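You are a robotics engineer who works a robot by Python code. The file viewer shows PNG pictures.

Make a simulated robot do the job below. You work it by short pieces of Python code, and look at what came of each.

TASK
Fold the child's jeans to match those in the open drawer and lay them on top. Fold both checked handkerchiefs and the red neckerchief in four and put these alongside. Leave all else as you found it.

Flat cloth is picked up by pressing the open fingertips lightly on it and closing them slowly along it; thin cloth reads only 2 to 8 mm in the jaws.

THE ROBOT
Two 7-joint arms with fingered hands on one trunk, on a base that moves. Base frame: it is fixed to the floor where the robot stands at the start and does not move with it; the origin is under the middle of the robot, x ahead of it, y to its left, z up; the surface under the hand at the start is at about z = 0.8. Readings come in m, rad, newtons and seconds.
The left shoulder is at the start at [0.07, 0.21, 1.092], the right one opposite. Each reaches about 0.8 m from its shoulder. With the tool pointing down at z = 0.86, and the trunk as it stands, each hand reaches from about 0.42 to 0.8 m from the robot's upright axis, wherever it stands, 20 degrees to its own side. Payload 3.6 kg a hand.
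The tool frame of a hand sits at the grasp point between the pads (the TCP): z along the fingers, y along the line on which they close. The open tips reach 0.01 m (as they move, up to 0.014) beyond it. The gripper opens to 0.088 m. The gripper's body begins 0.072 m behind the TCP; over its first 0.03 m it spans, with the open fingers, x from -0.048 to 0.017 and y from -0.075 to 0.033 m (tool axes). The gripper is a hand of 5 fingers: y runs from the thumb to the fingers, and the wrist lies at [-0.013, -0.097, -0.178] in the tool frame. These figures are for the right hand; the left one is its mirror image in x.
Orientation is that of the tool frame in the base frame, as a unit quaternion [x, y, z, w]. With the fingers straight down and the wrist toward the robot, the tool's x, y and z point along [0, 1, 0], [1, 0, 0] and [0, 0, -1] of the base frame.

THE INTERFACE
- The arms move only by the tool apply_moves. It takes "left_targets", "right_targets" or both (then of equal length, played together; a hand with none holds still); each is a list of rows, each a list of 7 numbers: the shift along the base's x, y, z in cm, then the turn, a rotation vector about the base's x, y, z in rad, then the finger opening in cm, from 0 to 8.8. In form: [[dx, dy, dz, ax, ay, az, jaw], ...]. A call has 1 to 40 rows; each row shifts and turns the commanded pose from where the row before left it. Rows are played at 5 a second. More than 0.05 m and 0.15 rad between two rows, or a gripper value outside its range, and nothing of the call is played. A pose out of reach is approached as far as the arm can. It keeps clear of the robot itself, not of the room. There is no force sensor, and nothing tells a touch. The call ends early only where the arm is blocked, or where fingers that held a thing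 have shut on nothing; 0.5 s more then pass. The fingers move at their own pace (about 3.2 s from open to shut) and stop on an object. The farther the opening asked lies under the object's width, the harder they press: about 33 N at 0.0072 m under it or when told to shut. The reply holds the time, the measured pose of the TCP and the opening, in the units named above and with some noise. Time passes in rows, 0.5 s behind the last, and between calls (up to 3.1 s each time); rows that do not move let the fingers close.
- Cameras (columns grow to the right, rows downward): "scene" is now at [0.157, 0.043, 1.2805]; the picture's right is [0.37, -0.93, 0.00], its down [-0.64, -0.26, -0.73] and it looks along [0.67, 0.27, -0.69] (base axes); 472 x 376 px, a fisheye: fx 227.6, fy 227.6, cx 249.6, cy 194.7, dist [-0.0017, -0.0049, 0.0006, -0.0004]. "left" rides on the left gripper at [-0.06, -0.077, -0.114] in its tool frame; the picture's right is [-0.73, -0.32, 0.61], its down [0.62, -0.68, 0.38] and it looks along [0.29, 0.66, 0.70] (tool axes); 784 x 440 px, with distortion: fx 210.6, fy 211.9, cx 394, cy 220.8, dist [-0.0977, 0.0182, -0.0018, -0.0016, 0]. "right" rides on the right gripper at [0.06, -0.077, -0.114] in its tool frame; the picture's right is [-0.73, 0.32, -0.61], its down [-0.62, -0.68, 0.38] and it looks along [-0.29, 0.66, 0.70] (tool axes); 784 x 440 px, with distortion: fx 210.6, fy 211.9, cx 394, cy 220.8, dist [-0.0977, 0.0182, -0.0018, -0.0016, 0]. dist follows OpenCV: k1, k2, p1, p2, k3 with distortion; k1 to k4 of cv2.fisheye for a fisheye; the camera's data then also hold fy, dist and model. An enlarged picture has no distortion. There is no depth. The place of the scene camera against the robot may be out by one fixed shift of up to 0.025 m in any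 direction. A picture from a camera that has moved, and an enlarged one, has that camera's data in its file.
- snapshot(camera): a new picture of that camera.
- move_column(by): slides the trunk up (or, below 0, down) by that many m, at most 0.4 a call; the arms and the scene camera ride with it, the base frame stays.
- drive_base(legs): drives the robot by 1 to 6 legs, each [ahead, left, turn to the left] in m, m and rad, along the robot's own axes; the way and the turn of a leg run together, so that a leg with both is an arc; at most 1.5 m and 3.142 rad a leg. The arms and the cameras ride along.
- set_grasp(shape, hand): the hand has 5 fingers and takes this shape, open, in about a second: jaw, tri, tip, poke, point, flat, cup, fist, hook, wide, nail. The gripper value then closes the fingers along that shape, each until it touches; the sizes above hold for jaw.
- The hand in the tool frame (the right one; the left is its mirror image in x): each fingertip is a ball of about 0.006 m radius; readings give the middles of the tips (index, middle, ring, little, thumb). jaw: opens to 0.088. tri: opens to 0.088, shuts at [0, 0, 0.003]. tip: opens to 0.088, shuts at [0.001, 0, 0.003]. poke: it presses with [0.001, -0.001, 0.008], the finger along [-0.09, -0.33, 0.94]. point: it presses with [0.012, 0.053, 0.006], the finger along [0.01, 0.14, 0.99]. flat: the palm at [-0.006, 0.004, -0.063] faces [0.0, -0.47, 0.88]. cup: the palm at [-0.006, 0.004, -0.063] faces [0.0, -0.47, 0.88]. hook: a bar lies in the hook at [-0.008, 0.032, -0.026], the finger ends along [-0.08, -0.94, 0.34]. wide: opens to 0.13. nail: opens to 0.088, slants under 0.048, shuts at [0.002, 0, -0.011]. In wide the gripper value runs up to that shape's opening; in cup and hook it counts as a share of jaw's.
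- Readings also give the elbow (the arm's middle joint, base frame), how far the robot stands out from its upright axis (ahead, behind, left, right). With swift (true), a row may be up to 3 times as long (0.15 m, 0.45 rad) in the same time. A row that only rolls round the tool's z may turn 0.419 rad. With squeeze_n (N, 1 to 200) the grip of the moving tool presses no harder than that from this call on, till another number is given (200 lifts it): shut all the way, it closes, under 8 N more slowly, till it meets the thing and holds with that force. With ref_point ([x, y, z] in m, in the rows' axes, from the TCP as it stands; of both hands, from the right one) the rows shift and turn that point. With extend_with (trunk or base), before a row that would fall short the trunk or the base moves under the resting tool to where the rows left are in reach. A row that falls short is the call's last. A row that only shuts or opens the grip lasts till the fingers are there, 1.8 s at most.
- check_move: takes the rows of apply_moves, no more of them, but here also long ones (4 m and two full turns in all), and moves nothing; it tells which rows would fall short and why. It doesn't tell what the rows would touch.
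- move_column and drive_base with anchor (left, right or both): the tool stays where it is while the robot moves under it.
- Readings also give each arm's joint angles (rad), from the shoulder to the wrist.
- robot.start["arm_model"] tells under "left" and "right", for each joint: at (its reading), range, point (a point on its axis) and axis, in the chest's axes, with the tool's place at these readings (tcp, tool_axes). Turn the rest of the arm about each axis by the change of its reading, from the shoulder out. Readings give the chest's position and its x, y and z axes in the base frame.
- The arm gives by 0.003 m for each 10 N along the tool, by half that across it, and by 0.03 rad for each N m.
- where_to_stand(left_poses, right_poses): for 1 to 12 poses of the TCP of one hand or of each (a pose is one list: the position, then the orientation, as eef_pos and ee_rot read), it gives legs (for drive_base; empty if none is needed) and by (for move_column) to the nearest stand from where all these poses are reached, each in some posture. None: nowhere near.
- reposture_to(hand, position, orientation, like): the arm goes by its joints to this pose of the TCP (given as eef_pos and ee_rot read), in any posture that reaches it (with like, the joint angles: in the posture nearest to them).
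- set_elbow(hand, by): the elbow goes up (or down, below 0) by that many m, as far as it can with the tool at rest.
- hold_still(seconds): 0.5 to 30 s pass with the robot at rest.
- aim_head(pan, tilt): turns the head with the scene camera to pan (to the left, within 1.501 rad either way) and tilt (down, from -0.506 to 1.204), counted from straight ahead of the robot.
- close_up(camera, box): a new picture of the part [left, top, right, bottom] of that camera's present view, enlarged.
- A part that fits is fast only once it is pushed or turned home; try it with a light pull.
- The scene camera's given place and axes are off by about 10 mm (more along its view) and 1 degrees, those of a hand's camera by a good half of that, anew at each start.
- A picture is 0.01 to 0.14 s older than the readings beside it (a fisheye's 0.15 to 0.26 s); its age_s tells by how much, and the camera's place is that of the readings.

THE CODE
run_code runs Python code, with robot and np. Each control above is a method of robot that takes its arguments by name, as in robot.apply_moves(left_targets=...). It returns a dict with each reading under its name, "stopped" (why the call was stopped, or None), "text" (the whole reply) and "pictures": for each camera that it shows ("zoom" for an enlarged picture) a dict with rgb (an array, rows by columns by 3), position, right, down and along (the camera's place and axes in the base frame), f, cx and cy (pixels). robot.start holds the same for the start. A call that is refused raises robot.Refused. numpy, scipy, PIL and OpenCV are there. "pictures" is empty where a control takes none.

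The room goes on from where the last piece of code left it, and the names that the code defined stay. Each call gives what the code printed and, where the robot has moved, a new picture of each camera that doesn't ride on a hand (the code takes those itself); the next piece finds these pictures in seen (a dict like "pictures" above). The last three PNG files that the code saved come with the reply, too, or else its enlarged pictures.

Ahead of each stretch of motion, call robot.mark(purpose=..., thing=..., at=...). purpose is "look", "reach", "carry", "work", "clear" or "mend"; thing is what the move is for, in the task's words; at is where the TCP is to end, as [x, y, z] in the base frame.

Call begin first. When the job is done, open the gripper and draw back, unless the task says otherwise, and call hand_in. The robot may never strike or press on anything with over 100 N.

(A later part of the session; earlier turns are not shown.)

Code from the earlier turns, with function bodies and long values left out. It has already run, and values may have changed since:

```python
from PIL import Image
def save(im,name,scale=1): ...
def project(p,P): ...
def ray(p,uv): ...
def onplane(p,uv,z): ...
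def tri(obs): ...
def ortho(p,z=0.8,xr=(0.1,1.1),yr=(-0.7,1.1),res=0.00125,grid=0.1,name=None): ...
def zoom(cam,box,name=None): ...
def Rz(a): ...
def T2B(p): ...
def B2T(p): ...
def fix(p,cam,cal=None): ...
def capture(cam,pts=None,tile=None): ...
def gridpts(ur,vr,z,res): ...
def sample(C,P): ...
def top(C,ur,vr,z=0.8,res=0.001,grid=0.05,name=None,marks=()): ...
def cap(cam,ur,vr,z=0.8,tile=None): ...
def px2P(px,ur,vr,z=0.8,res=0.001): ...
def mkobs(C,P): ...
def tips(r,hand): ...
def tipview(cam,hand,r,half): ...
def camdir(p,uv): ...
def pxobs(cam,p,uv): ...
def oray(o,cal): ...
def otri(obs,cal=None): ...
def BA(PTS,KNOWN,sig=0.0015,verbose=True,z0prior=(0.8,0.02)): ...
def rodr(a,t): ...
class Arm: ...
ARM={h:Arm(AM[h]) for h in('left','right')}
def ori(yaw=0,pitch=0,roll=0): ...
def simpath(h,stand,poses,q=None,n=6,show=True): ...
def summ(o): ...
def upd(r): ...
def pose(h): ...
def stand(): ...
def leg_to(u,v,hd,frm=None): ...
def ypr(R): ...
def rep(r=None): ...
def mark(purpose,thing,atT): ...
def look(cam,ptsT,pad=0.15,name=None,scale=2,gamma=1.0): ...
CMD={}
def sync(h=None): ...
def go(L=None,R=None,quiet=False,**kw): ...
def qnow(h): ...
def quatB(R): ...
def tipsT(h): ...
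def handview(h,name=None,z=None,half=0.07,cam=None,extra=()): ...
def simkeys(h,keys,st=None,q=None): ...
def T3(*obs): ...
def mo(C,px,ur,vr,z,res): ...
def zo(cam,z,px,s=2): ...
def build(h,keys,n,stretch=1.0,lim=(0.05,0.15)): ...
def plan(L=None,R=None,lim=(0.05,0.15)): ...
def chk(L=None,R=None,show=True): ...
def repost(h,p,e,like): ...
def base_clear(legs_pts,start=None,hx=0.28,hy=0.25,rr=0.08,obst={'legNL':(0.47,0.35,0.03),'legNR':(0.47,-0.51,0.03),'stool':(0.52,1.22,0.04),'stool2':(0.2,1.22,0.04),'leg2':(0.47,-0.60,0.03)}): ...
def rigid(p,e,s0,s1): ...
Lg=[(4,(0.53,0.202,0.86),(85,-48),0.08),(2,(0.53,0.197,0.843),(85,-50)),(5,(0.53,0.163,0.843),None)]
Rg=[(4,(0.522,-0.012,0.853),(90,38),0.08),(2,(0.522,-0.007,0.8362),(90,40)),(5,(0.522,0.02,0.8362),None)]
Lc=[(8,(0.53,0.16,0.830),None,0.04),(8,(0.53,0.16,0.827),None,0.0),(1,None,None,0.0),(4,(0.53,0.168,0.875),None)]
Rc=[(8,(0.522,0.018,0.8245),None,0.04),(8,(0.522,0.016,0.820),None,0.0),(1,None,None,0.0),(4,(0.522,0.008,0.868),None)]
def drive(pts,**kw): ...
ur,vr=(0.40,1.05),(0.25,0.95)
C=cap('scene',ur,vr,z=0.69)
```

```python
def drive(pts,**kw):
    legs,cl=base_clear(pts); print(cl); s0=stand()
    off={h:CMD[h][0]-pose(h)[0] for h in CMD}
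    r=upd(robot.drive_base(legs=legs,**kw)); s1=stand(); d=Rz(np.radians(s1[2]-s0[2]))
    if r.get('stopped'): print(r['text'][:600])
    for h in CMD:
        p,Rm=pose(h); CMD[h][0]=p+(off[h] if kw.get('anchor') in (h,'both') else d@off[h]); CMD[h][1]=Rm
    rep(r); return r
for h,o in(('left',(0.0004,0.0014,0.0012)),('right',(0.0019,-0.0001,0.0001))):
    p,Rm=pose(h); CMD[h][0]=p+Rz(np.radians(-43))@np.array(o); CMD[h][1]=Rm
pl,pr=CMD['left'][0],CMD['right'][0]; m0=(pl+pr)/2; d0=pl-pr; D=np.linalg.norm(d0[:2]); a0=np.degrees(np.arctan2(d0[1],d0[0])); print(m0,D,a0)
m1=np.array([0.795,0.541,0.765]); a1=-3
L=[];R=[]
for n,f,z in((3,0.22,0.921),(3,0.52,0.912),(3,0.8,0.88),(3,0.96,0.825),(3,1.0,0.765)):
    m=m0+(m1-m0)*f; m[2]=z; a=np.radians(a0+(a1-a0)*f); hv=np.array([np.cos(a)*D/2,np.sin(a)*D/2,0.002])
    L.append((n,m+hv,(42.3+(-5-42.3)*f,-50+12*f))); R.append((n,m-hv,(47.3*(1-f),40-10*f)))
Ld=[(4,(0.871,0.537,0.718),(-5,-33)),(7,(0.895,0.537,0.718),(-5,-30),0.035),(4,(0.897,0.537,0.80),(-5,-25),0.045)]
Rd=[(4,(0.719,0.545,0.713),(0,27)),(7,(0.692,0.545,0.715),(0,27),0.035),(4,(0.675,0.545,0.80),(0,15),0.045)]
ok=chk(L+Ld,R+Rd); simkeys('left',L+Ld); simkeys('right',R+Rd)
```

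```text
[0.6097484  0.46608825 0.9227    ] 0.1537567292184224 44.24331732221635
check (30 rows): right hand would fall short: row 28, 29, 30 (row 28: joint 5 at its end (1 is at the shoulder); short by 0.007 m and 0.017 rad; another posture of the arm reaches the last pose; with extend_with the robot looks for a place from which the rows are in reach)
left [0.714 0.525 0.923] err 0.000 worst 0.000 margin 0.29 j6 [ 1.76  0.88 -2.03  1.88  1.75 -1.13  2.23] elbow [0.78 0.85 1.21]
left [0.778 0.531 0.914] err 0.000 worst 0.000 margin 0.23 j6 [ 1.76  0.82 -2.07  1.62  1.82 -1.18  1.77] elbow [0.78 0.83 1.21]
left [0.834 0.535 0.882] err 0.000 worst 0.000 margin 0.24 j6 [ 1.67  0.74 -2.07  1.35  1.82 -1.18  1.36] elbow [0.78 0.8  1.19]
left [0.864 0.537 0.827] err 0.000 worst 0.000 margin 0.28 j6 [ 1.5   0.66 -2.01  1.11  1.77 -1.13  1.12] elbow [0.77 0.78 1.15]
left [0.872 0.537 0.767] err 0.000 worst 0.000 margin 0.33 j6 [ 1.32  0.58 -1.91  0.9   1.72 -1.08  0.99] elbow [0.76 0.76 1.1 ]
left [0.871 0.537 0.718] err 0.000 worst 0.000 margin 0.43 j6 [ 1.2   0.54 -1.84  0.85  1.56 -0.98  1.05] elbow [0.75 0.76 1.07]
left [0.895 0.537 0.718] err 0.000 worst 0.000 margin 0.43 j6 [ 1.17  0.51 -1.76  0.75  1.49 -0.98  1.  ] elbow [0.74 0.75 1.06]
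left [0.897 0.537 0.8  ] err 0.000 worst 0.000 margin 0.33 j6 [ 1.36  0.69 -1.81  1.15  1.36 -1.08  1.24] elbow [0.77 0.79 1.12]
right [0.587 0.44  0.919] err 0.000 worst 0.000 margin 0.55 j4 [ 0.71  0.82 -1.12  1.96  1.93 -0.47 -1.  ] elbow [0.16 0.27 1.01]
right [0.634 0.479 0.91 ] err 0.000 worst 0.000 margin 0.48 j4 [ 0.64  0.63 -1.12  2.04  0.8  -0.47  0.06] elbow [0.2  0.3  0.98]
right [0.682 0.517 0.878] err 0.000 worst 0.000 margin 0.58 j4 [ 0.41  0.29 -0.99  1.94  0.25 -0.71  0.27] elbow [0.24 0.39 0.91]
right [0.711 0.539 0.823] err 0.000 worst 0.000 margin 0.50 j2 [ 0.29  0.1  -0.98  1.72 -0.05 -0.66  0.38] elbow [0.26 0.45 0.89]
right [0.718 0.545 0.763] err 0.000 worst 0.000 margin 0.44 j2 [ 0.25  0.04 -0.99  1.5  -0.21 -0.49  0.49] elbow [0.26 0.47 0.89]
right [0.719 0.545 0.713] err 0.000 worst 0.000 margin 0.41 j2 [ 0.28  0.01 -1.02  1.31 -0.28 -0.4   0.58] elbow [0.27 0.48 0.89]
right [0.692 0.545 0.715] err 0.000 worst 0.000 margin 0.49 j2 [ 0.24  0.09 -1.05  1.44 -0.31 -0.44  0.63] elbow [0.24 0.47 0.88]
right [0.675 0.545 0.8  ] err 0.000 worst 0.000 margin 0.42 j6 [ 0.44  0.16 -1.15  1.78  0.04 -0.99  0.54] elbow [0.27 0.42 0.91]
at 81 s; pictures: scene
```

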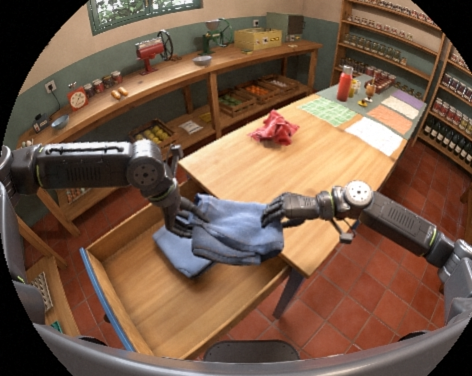

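```python
a,P=plan(L+Ld,R+Rd); rr=robot.check_move(**a); print({k:v for k,v in rr.items() if k not in('text','pictures')}); print(rr['text'])
def simrows(h,keys,st=None,q=None,center=0.02,show=False):
    st=st or stand(); q=(qnow(h) if q is None else q).copy(); a,P=plan(**{'L' if h=='left' else 'R':keys}); A=ARM[h]
    Rb=Rz(np.radians(st[2])); c=np.array([st[0],st[1],st[3]]); Q=[];E=[];EL=[]
    for p,Rm,w in P[h]:
        q,err,mg,PP=A.ik(Rb.T@(p-c),Rb.T@Rm,q,center=center); Q.append(q); E.append(err); EL.append(Rb@PP[3]+c)
    Q=np.array(Q); mg=np.minimum(Q-A.rng[:,0],A.rng[:,1]-Q)
    print(h,'err %.3f'%max(E),'margin %.2f j%d'%(mg.min(),mg.min(0).argmin()+1),'q6 %.2f..%.2f'%(Q[:,5].min(),Q[:,5].max()),'q2max %.2f'%Q[:,1].max(),'elbow zmin %.2f'%min(e[2] for e in EL),'end',Q[-1].round(2),EL[-1].round(2))
    if show: print(Q.round(2))
    return Q[-1]
def carry(pitches,pl_end=-38):
    L=[];R=[]
    for (n,f,z),pp in zip(((3,0.22,0.921),(3,0.52,0.912),(3,0.8,0.88),(3,0.96,0.825),(3,1.0,0.765)),pitches):
        m=m0+(m1-m0)*f; m[2]=z; a=np.radians(a0+(a1-a0)*f); hv=np.array([np.cos(a)*D/2,np.sin(a)*D/2,0.002])
        L.append((n,m+hv,(42.3+(-5-42.3)*f,-50+(50+pl_end)*f))); R.append((n,m-hv,(47.3*(1-f),pp)))
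    return L,R
for pitches,pe in (((38,35,32,30,30),27),((26,18,15,15,15),15),((22,12,10,10,10),10)):
    L,R=carry(pitches); Rd=[(4,(0.719,0.545,0.713),(0,pe)),(7,(0.692,0.545,0.715),(0,pe),0.035),(4,(0.675,0.545,0.80),(0,pe-8),0.045)]
    for c in (0,0.02): simrows('right',R+Rd,center=c)
    chk(L+Ld,R+Rd)
```

```text
{'stopped': None, 'right hand would fall short': 'row 28, 29, 30 (row 28: joint 5 at its end (1 is at the shoulder); short by 0.007 m and 0.017 rad; another posture of the arm reaches the last pose; with extend_with the robot looks for a place from which the rows are in reach)', 'left fingertips at the last pose, as now bent (base frame)': [[0.682, 0.789, 0.791], [0.678, 0.808, 0.792], [0.671, 0.821, 0.796], [0.673, 0.834, 0.806], [0.662, 0.791, 0.801]], 'right fingertips at the last pose, as now bent (base frame)': [[0.472, 0.74, 0.8], [0.474, 0.73, 0.799], [0.472, 0.715, 0.801], [0.473, 0.702, 0.811], [0.457, 0.736, 0.8]]}
right hand would fall short: row 28, 29, 30 (row 28: joint 5 at its end (1 is at the shoulder); short by 0.007 m and 0.017 rad; another posture of the arm reaches the last pose; with extend_with the robot looks for a place from which the rows are in reach)
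left fingertips at the last pose, as now bent (base frame): [[0.682, 0.789, 0.791], [0.678, 0.808, 0.792], [0.671, 0.821, 0.796], [0.673, 0.834, 0.806], [0.662, 0.791, 0.801]]
right fingertips at the last pose, as now bent (base frame): [[0.472, 0.74, 0.8], [0.474, 0.73, 0.799], [0.472, 0.715, 0.801], [0.473, 0.702, 0.811], [0.457, 0.736, 0.8]]
right err 0.000 margin 0.38 j2 q6 -0.91..-0.21 q2max 0.86 elbow zmin 0.88 end [ 0.27  0.11 -1.    1.79 -0.02 -0.91  0.38] [0.25 0.45 0.89]
right err 0.000 margin 0.38 j2 q6 -0.91..-0.22 q2max 0.86 elbow zmin 0.88 end [ 0.3   0.13 -1.03  1.79 -0.02 -0.91  0.41] [0.25 0.45 0.89]
check (30 rows): every row is in reach
right err 0.000 margin 0.33 j6 q6 -1.08..-0.43 q2max 0.88 elbow zmin 0.93 end [ 0.78  0.19 -1.44  1.74  0.26 -1.08  0.83] [0.32 0.36 0.96]
right err 0.000 margin 0.33 j6 q6 -1.08..-0.44 q2max 0.87 elbow zmin 0.93 end [ 0.77  0.19 -1.43  1.74  0.26 -1.08  0.82] [0.32 0.36 0.96]
check (30 rows): every row is in reach
right err 0.000 margin 0.31 j6 q6 -1.11..-0.49 q2max 0.88 elbow zmin 0.95 end [ 0.91  0.16 -1.53  1.7   0.4  -1.11  0.89] [0.35 0.35 0.99]
right err 0.000 margin 0.30 j6 q6 -1.11..-0.50 q2max 0.88 elbow zmin 0.95 end [ 0.9   0.16 -1.52  1.7   0.4  -1.11  0.87] [0.34 0.35 0.99]
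check (30 rows): every row is in reach
at 81 s; pictures: scene
```

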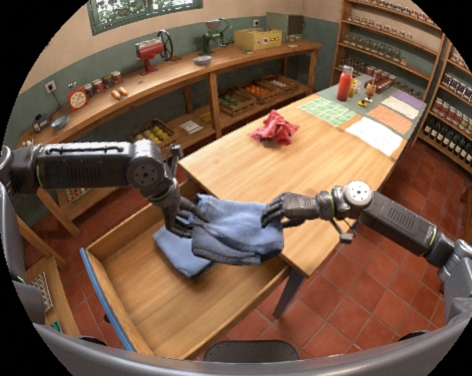

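```python
L,R=carry((28,20,18,18,18))
Rd=[(4,(0.719,0.545,0.713),(0,20)),(7,(0.692,0.545,0.715),(0,20),0.035),(4,(0.675,0.545,0.80),(0,10),0.045)]
if chk(L+Ld,R+Rd):
    r=go(L,R)
    C=cap('scene',ur,vr,z=0.72); top(C,ur,vr,z=0.73,res=0.0007,name='a.png')
    zz=look('right',[(0.66,0.43,0.66),(0.66,0.66,0.66),(0.92,0.66,0.7),(0.92,0.43,0.75)],pad=0.05,name='b.png',gamma=0.7)
    zz=look('left',[(0.66,0.43,0.66),(0.66,0.66,0.66),(0.97,0.6,0.7),(0.97,0.43,0.75)],pad=0.05,name='c.png',gamma=0.7)
```

```text
check (30 rows): every row is in reach
left dev mm [-4.3 -0.5 -3.2] deg [0.3 0.6 0.1]
right dev mm [ 0.1  1.3 -0.8] deg [-0.1 -0.3  0.1]
left [0.8674 0.5365 0.7638] [ -4.7 -38.6   0.3] w 0.0036 q [ 1.37  0.58 -2.02  0.97  1.78 -1.04  1.03] elbow [0.77 0.76 1.11]
right [0.7183 0.5463 0.7622] [ 0.2 18.3 -0.1] w 0.0042 q [ 0.61  0.13 -1.36  1.54 -0.04 -0.78  0.83] elbow [0.31 0.4  0.93]
stand [  0.279   0.729 -43.258   1.178] t 85.0
at 85 s; pictures: scene, a.png, b.png, c.png
```

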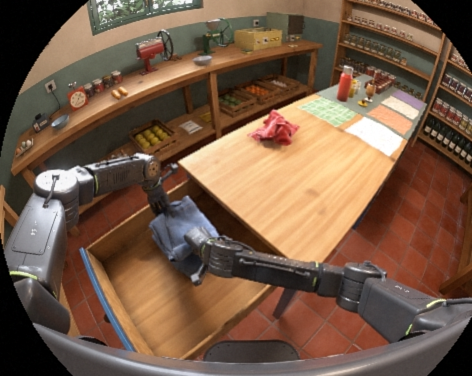

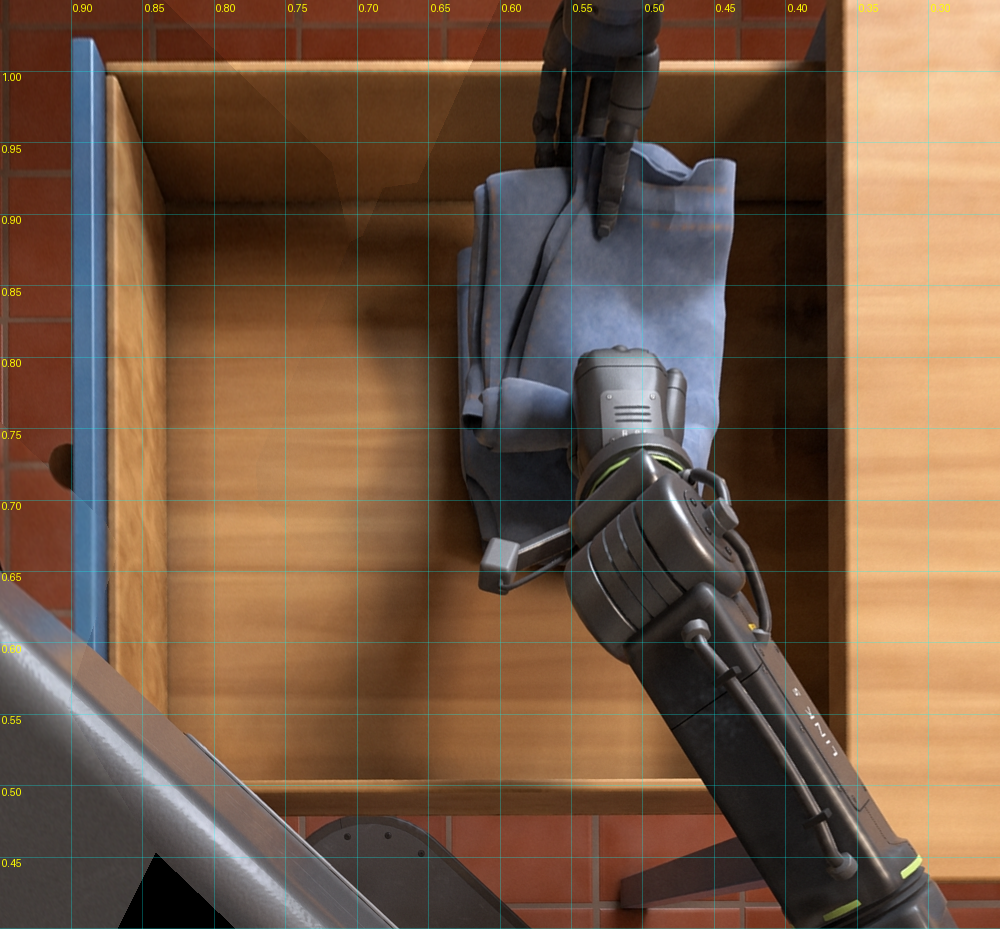

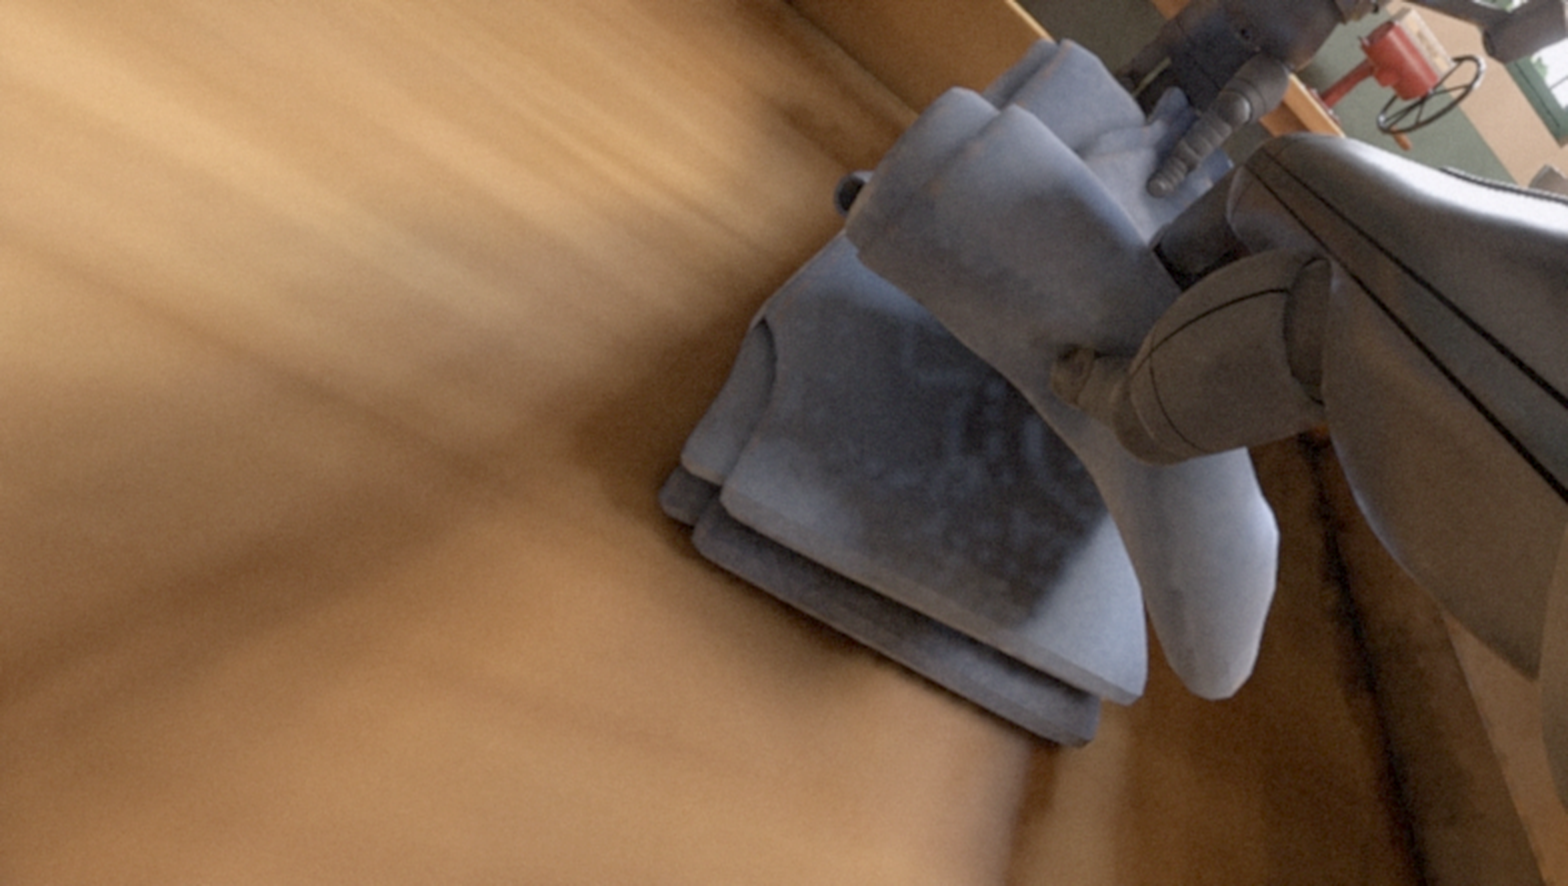

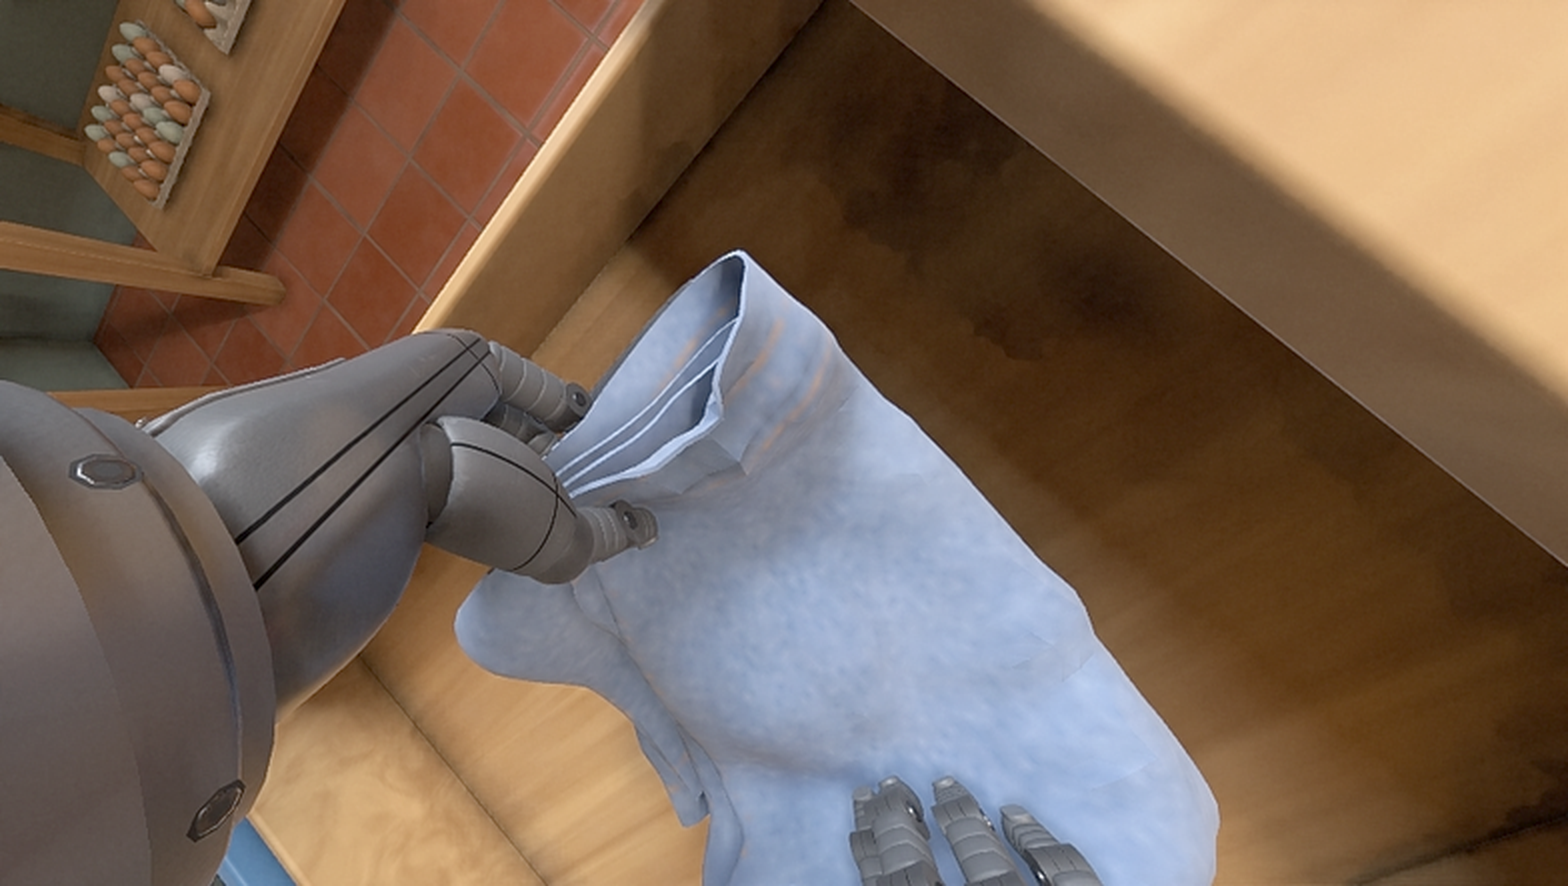

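```python
Ld=[(4,(0.872,0.538,0.716),(-5,-34))]
Rd=[(4,(0.721,0.546,0.711),(0,22))]
Lo=[(7,(0.897,0.538,0.717),(-5,-31),0.035),(2,(0.902,0.538,0.745),(-5,-26),0.04),(4,(0.885,0.55,0.86),(-5,-15),0.045)]
Ro=[(7,(0.692,0.546,0.712),(0,22),0.035),(2,(0.675,0.546,0.74),(0,16),0.04),(4,(0.665,0.52,0.86),(10,0),0.045)]
if chk(Ld+Lo,Rd+Ro):
    r=go(Ld,Rd)
    mark('clear',"child's jeans",(0.885,0.55,0.86))
    r=go(Lo,Ro)
    C=cap('scene',ur,vr,z=0.72); top(C,ur,vr,z=0.71,res=0.0007,name='a.png')
    zz=look('right',[(0.66,0.43,0.66),(0.66,0.66,0.66),(0.92,0.66,0.7),(0.92,0.43,0.75)],pad=0.05,name='b.png',gamma=0.7)
    zz=look('left',[(0.66,0.43,0.66),(0.66,0.66,0.66),(0.97,0.6,0.7),(0.97,0.43,0.75)],pad=0.05,name='c.png',gamma=0.7)
```

```text
check (17 rows): every row is in reach
left dev mm [-3.5 -0.9 -1.5] deg [-0.1  0.3  0.1]
right dev mm [-0.9  1.2  1.1] deg [-0.3 -0.1 -0.2]
left [0.8685 0.5371 0.7145] [ -5.  -34.3  -0.1] w 0.0039 q [ 1.29  0.52 -2.07  0.88  1.74 -0.9   1.05] elbow [0.76 0.75 1.09]
right [0.7201 0.5472 0.7121] [-0.1 22.1 -0.4] w 0.0042 q [ 0.51  0.09 -1.34  1.35 -0.27 -0.58  0.95] elbow [0.3  0.42 0.91]
stand [  0.279   0.729 -43.258   1.178] t 86.6
left dev mm [-1.6 -0.9 -1.4] deg [-0.1 -0.2  0. ]
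right dev mm [-1.4  0.9  0.3] deg [0. 0. 0.]
left [0.8834 0.5491 0.8586] [ -5.  -14.8  -0.1] w 0.0437 q [ 1.67  0.8  -2.11  1.57  1.21 -1.08  1.61] elbow [0.78 0.83 1.19]
right [0.6636 0.5209 0.8603] [10. -0.  0.] w 0.0439 q [ 0.92  0.26 -1.34  1.85  0.64 -1.21  0.56] elbow [0.33 0.32 1.  ]
stand [  0.279   0.729 -43.258   1.178] t 91.0
at 91 s; pictures: scene, a.png, b.png, c.png
```

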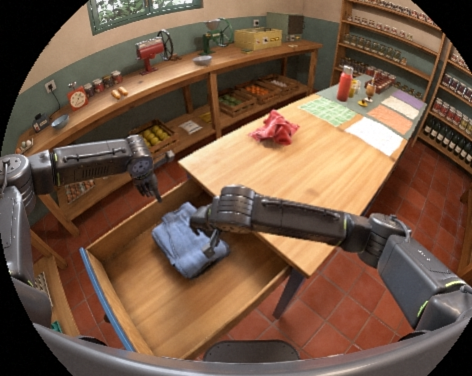

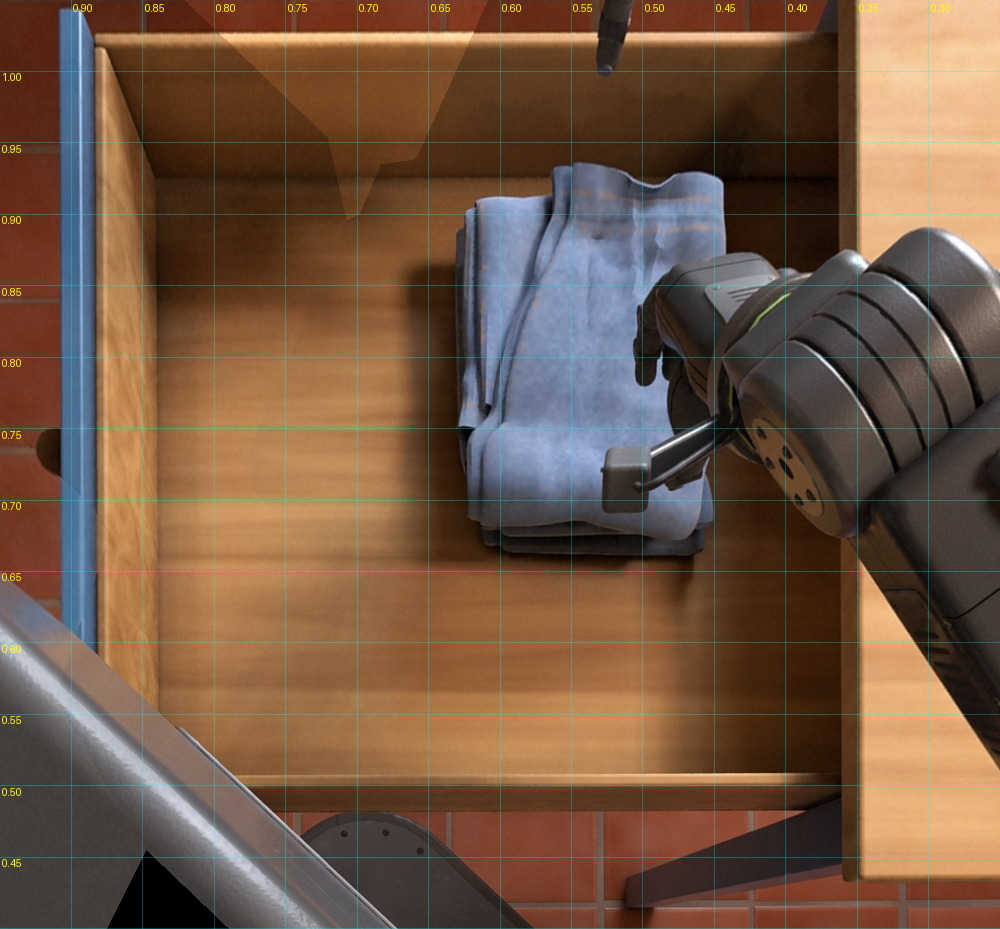

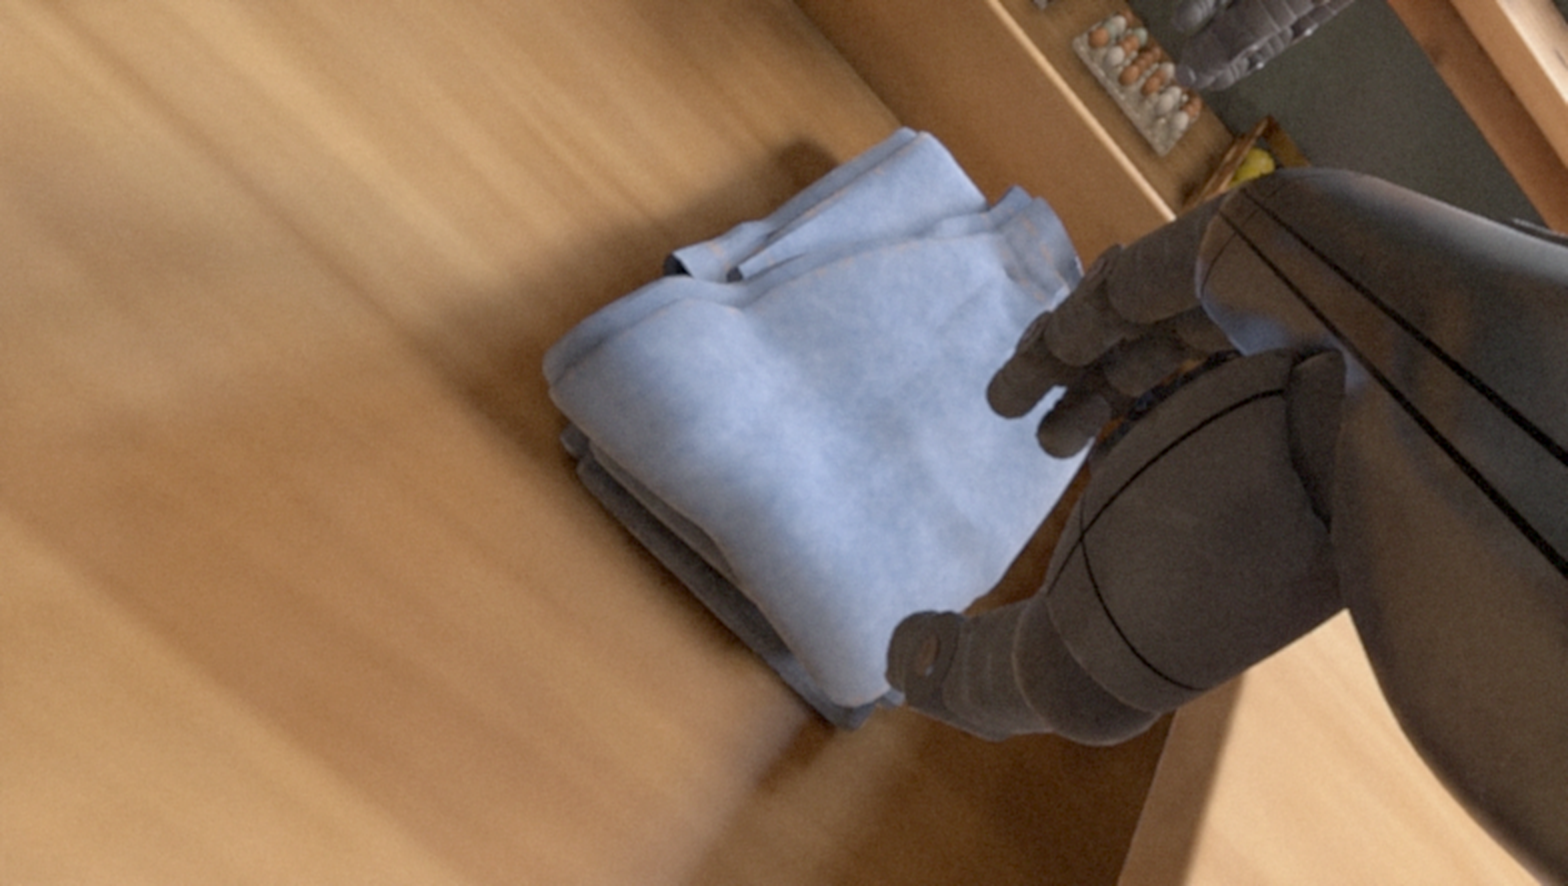

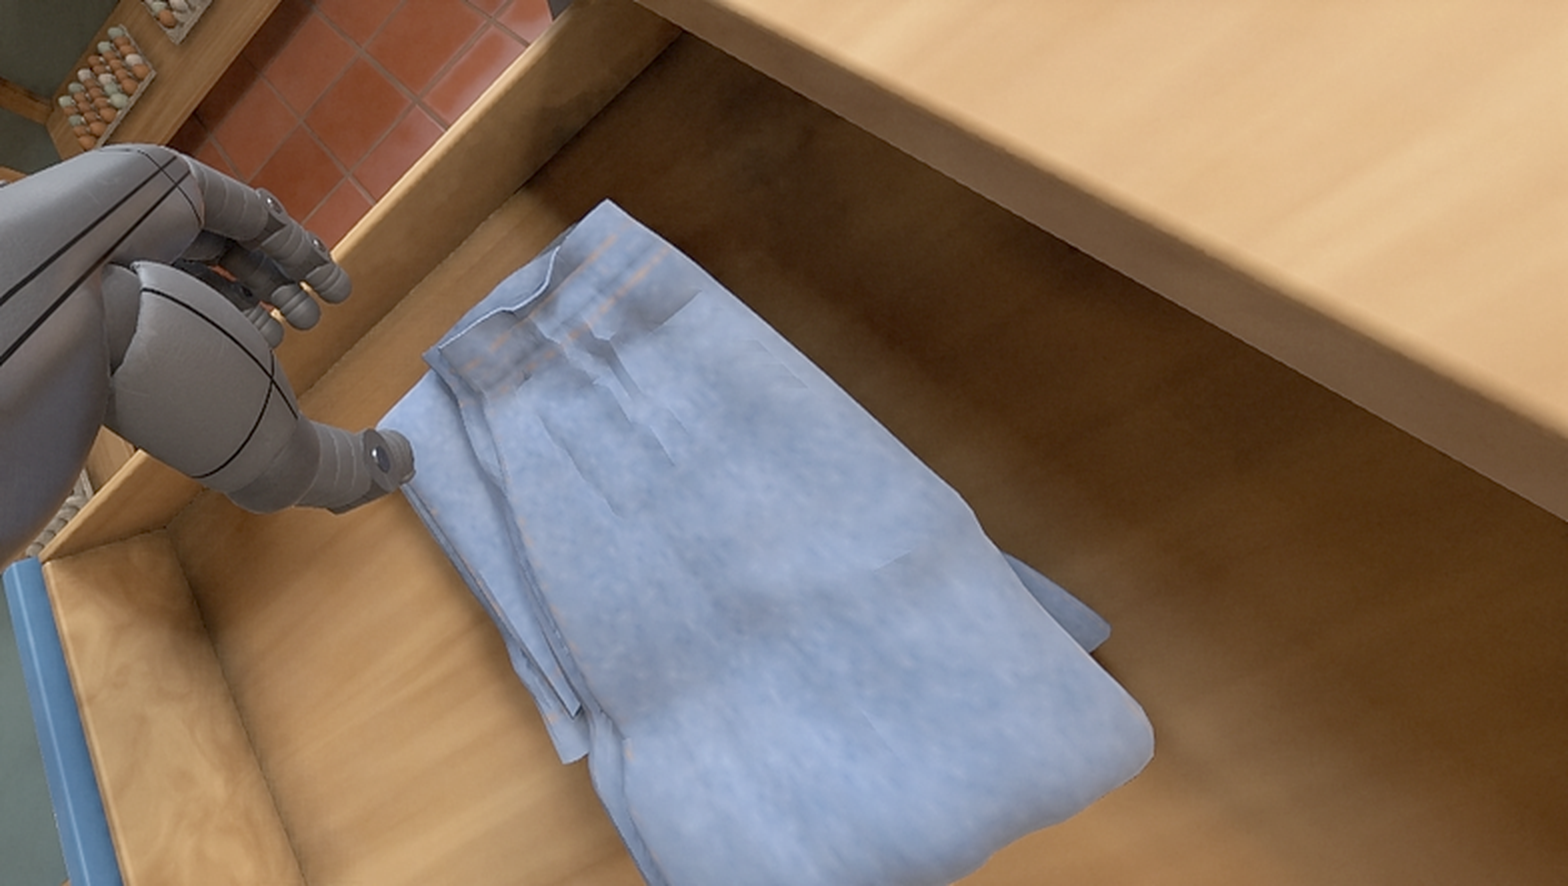

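```python
Cf=capture('scene'); top(Cf,(-1.0,1.2),(-1.8,1.4),z=0.0,res=0.0025,grid=0.2,name='a.png')
urd,vrd=(0.47,1.0),(0.40,0.90)
CLd=cap('left',urd,vrd,z=0.642); CRd=cap('right',urd,vrd,z=0.642); CSd=cap('scene',urd,vrd,z=0.642)
I=Image.new('RGB',(1880,662))
for i,Cc in enumerate((CLd,CRd,CSd)): I.paste(top(Cc,urd,vrd,z=0.642,res=0.0008),(i*627,0))
I.save('b.png')
```

```text
at 91 s; pictures: a.png, b.png
```

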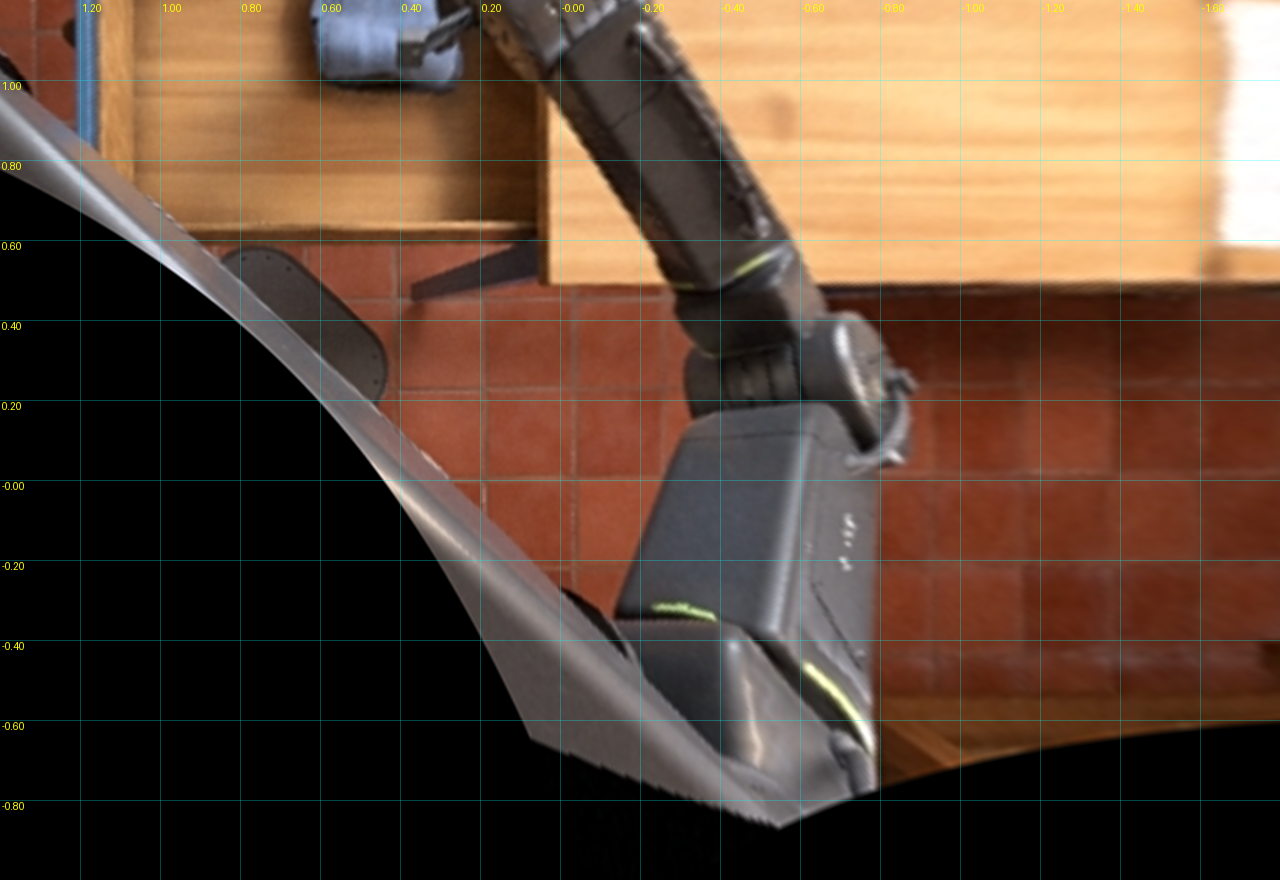

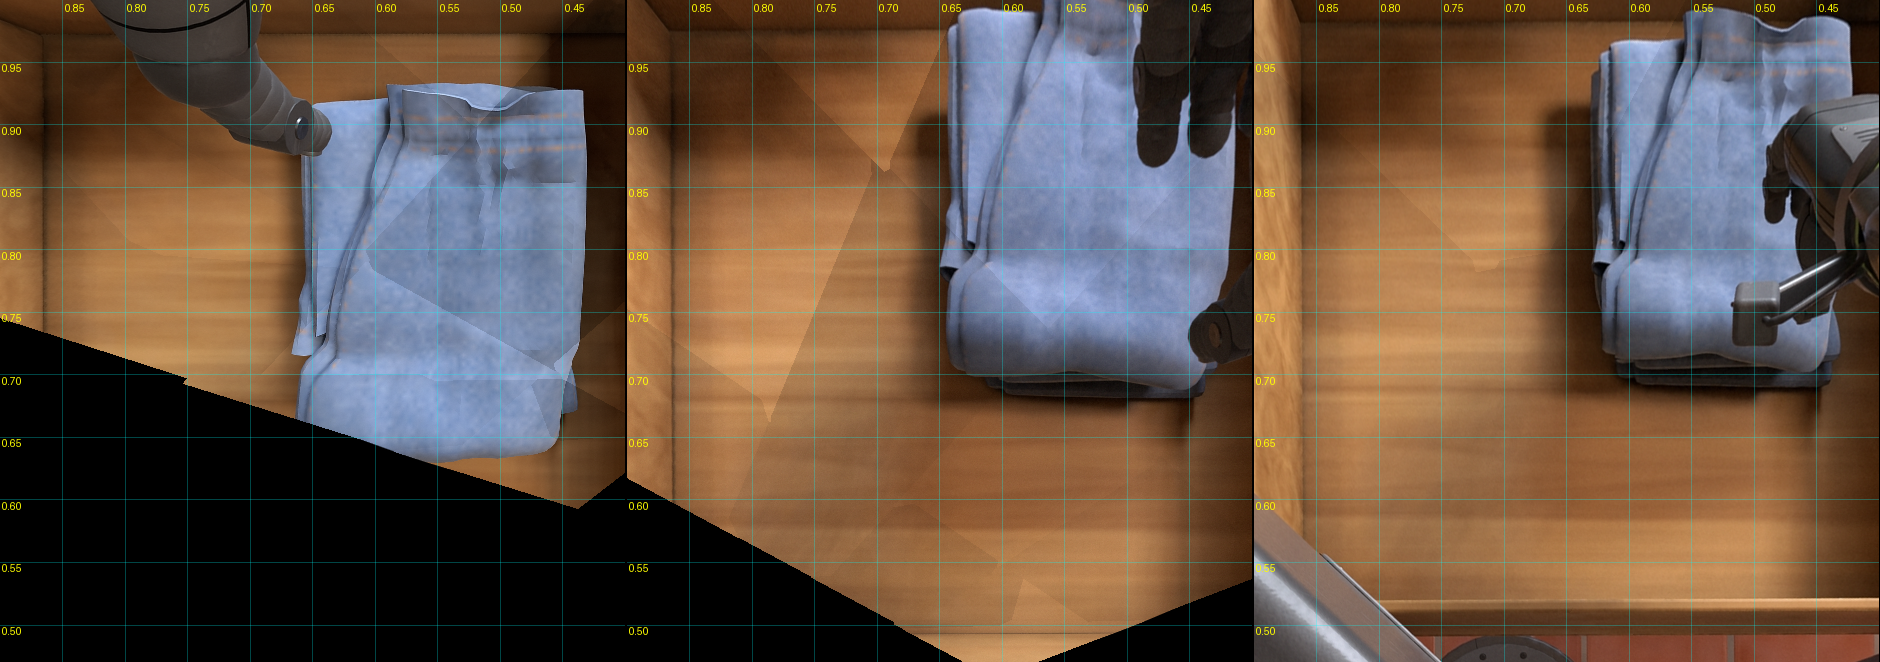

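```python
def rob2T(a,l,z,s=None):
    s=s or stand(); return Rz(np.radians(s[2]))@np.array([a,l,z])+[s[0],s[1],0]
mark('reach',"white checked handkerchief",(0.685,-0.312,0.81))
hd=stand()[2]
L=[(3,(0.865,0.50,0.915),(-15,-10),0.04),(5,rob2T(0.645,0.10,0.94),(hd,0),0.04)]
R=[(3,(0.668,0.44,0.915),(-5,0),0.04),(5,rob2T(0.645,-0.11,0.94),(hd,0),0.04)]
simrows('left',L); simrows('right',R)
if chk(L,R):
    r=go(L,R,quiet=True)
    r=drive([(0.08,0.42,-8),(0.03,-0.41,0)])
    ur,vr=(0.40,1.08),(-0.70,0.15)
    C=cap('scene',ur,vr); top(C,ur,vr,z=0.802,res=0.0007,name='a.png')
    urw,vrw=(0.42,0.78),(-0.60,-0.22)
    CLw=cap('left',urw,vrw); CRw=cap('right',urw,vrw)
    I=Image.new('RGB',(1524,720)); I.paste(top(CLw,urw,vrw,z=0.802,res=0.0005),(0,0)); I.paste(top(CRw,urw,vrw,z=0.802,res=0.0005),(764,0)); I.save('b.png')
```

```text
left err 0.000 margin 0.29 j6 q6 -1.12..-0.92 q2max 0.78 elbow zmin 1.19 end [ 1.7   0.44 -1.98  1.4   1.12 -0.92  1.22] [0.75 0.71 1.21]
right err 0.000 margin 0.12 j6 q6 -1.30..-1.22 q2max 0.49 elbow zmin 1.01 end [ 1.26  0.48 -1.28  1.41  0.77 -1.26  0.94] [0.3  0.26 1.1 ]
check (10 rows): every row is in reach
{'legNL': 0.077, 'legNR': 0.13, 'stool': 0.242, 'stool2': 0.119, 'leg2': 0.131}
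left [ 0.672  -0.3214  0.9386] [-0.7  0.2  0.1] w 0.04 q [ 1.73  0.43 -2.02  1.44  1.11 -0.92  1.27] elbow [ 0.39 -0.1   1.21]
right [ 0.6684 -0.5305  0.94  ] [-0.4 -0.  -0.2] w 0.04 q [ 1.3   0.52 -1.35  1.47  0.8  -1.25  0.99] elbow [ 0.37 -0.75  1.11]
stand [ 0.027 -0.415 -0.115  1.178] t 101.0
at 101 s; pictures: scene, a.png, b.png
```

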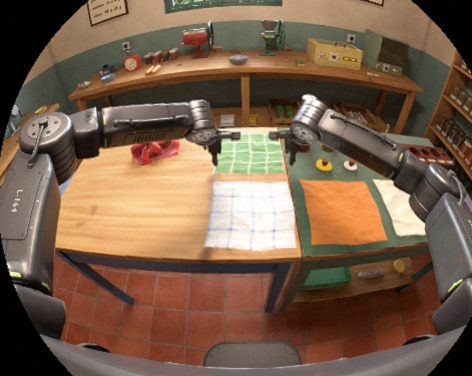

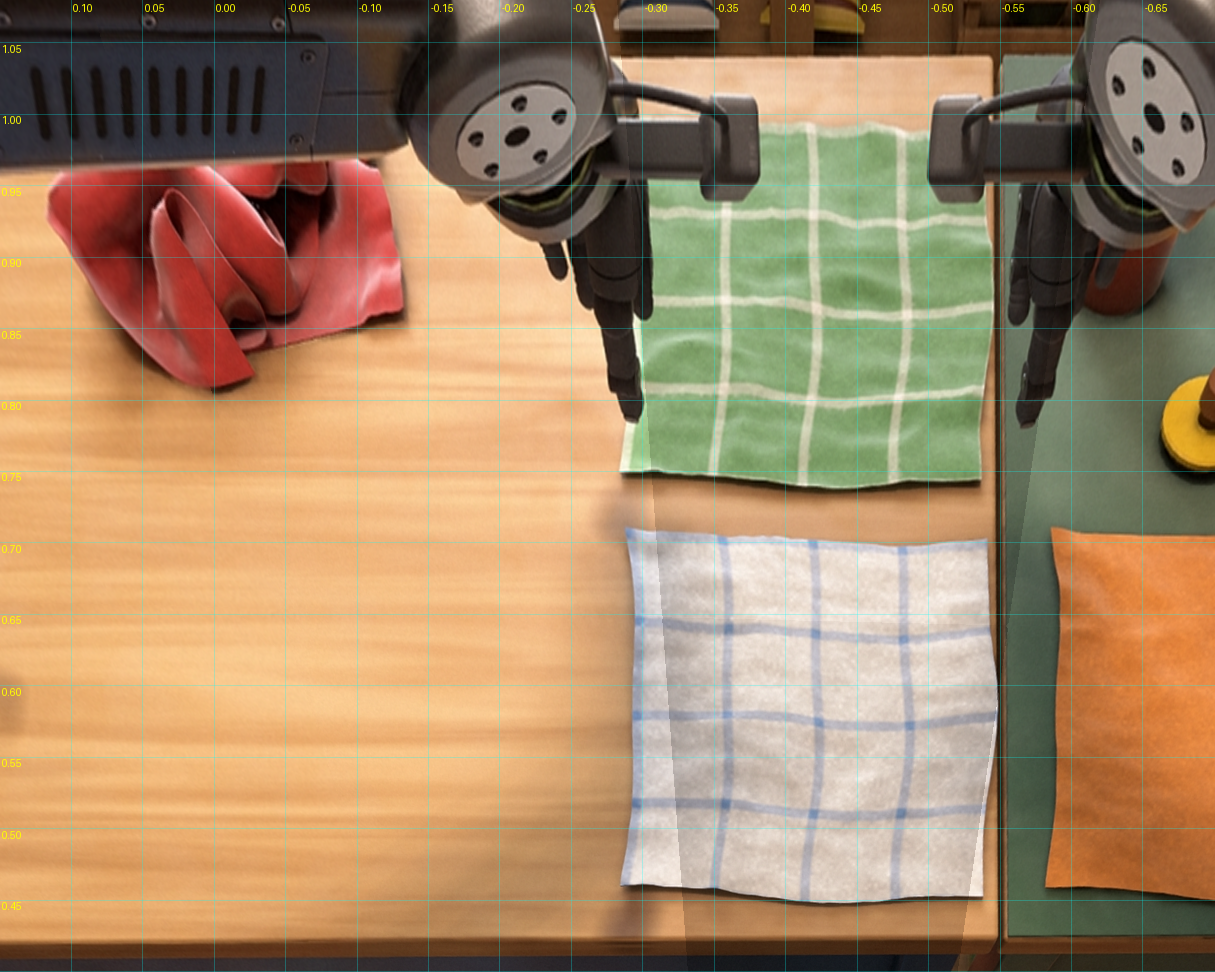

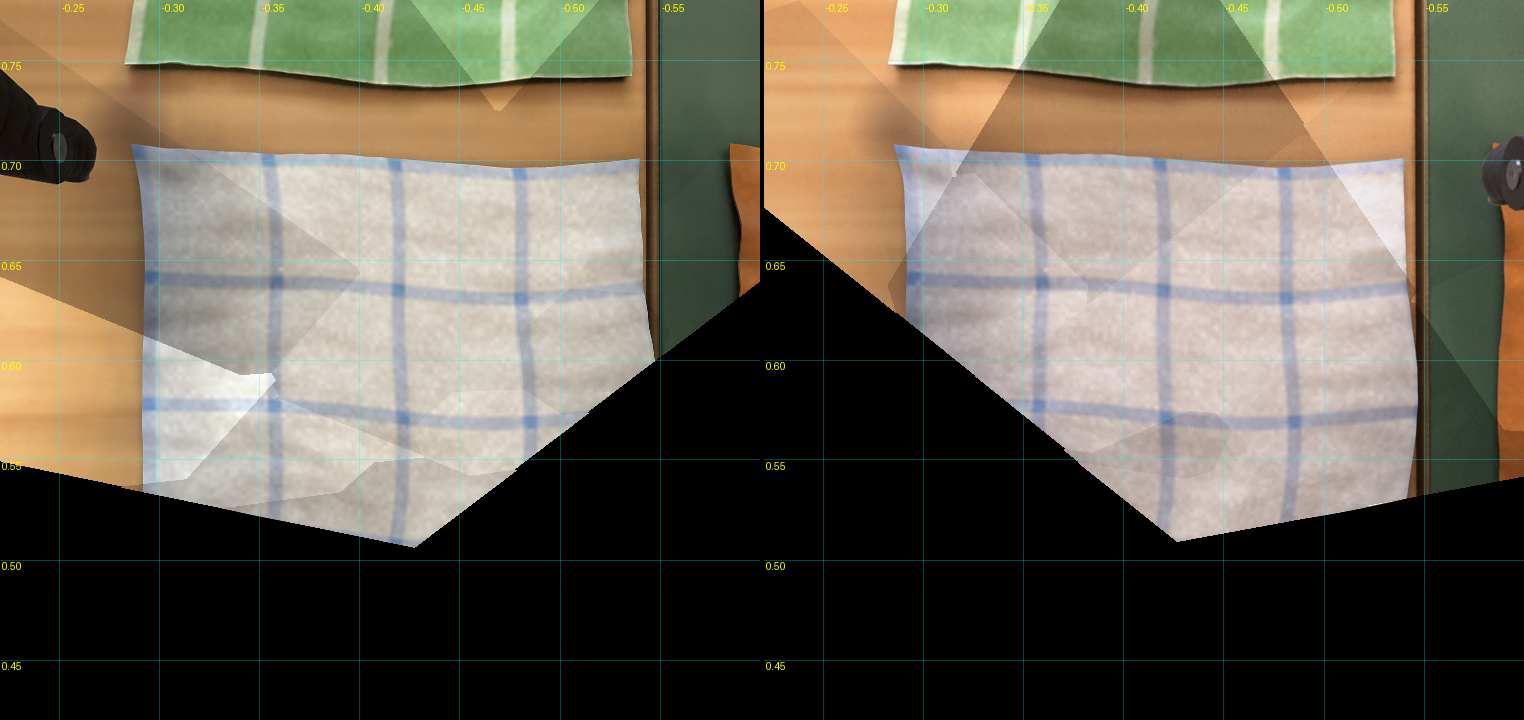

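```python
Ld=[(5,(0.686,-0.32,0.825),(0,0),0.035),(3,(0.686,-0.32,0.8085),None)]
Rd=[(5,(0.680,-0.507,0.825),(0,0),0.035),(3,(0.680,-0.507,0.8075),None)]
Lc=[(10,(0.670,-0.32,0.8085),None,0.0),(2,None,None,0.0),(3,(0.662,-0.32,0.835),None)]
Rc=[(10,(0.664,-0.507,0.8075),None,0.0),(2,None,None,0.0),(3,(0.656,-0.507,0.835),None)]
Lf=[(3,(0.625,-0.32,0.872),(0,8)),(3,(0.565,-0.319,0.882),(0,20)),(3,(0.515,-0.319,0.85),(0,30)),(3,(0.495,-0.318,0.826),(0,35))]
Rf=[(3,(0.619,-0.507,0.872),(0,8)),(3,(0.559,-0.506,0.882),(0,20)),(3,(0.508,-0.506,0.85),(0,30)),(3,(0.488,-0.505,0.826),(0,35))]
simrows('left',Ld+Lc+Lf); simrows('right',Rd+Rc+Rf)
if chk(Ld+Lc+Lf,Rd+Rc+Rf):
    r=go(Ld,Rd); print(tipsT('left').round(4),tipsT('right').round(4))
    hl=handview('left','a.png',half=0.05); hr=handview('right','b.png',half=0.05)
```

```text
left err 0.000 margin 0.00 j6 q6 -1.41..-0.74 q2max 0.72 elbow zmin 0.99 end [ 0.71  0.71 -1.59  2.07 -0.57 -1.4   1.7 ] [ 0.26 -0.03  0.99]
right err 0.000 margin 0.00 j6 q6 -1.41..-0.96 q2max 0.70 elbow zmin 0.97 end [ 0.61  0.69 -1.49  2.07 -0.61 -1.38  1.62] [ 0.24 -0.8   0.97]
check (35 rows): every row is in reach
left dev mm [-0.7 -0.6  1. ] deg [-0.  -0.2 -0.2]
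right dev mm [-1.8  1.   2.6] deg [-0.2 -0.3  0.1]
left [ 0.6853 -0.3206  0.8095] [-0.2  0.2 -0. ] w 0.0354 q [ 1.45  0.3  -2.06  1.14  0.94 -0.73  1.33] elbow [ 0.4  -0.14  1.13]
right [ 0.6782 -0.506   0.8101] [ 0.1  0.3 -0.2] w 0.0356 q [ 1.12  0.36 -1.43  1.18  0.62 -0.98  1.03] elbow [ 0.36 -0.71  1.05]
stand [ 0.027 -0.415 -0.115  1.179] t 102.9
[[ 0.7083 -0.3259  0.806 ]
 [ 0.7096 -0.3121  0.8062]
 [ 0.709  -0.2978  0.8094]
 [ 0.7109 -0.2849  0.8199]
 [ 0.6616 -0.3213  0.8076]] [[ 0.7009 -0.5018  0.807 ]
 [ 0.7026 -0.5149  0.8071]
 [ 0.7021 -0.5291  0.8103]
 [ 0.7046 -0.5408  0.8204]
 [ 0.6547 -0.506   0.8084]]
at 103 s; pictures: scene, a.png, b.png
```

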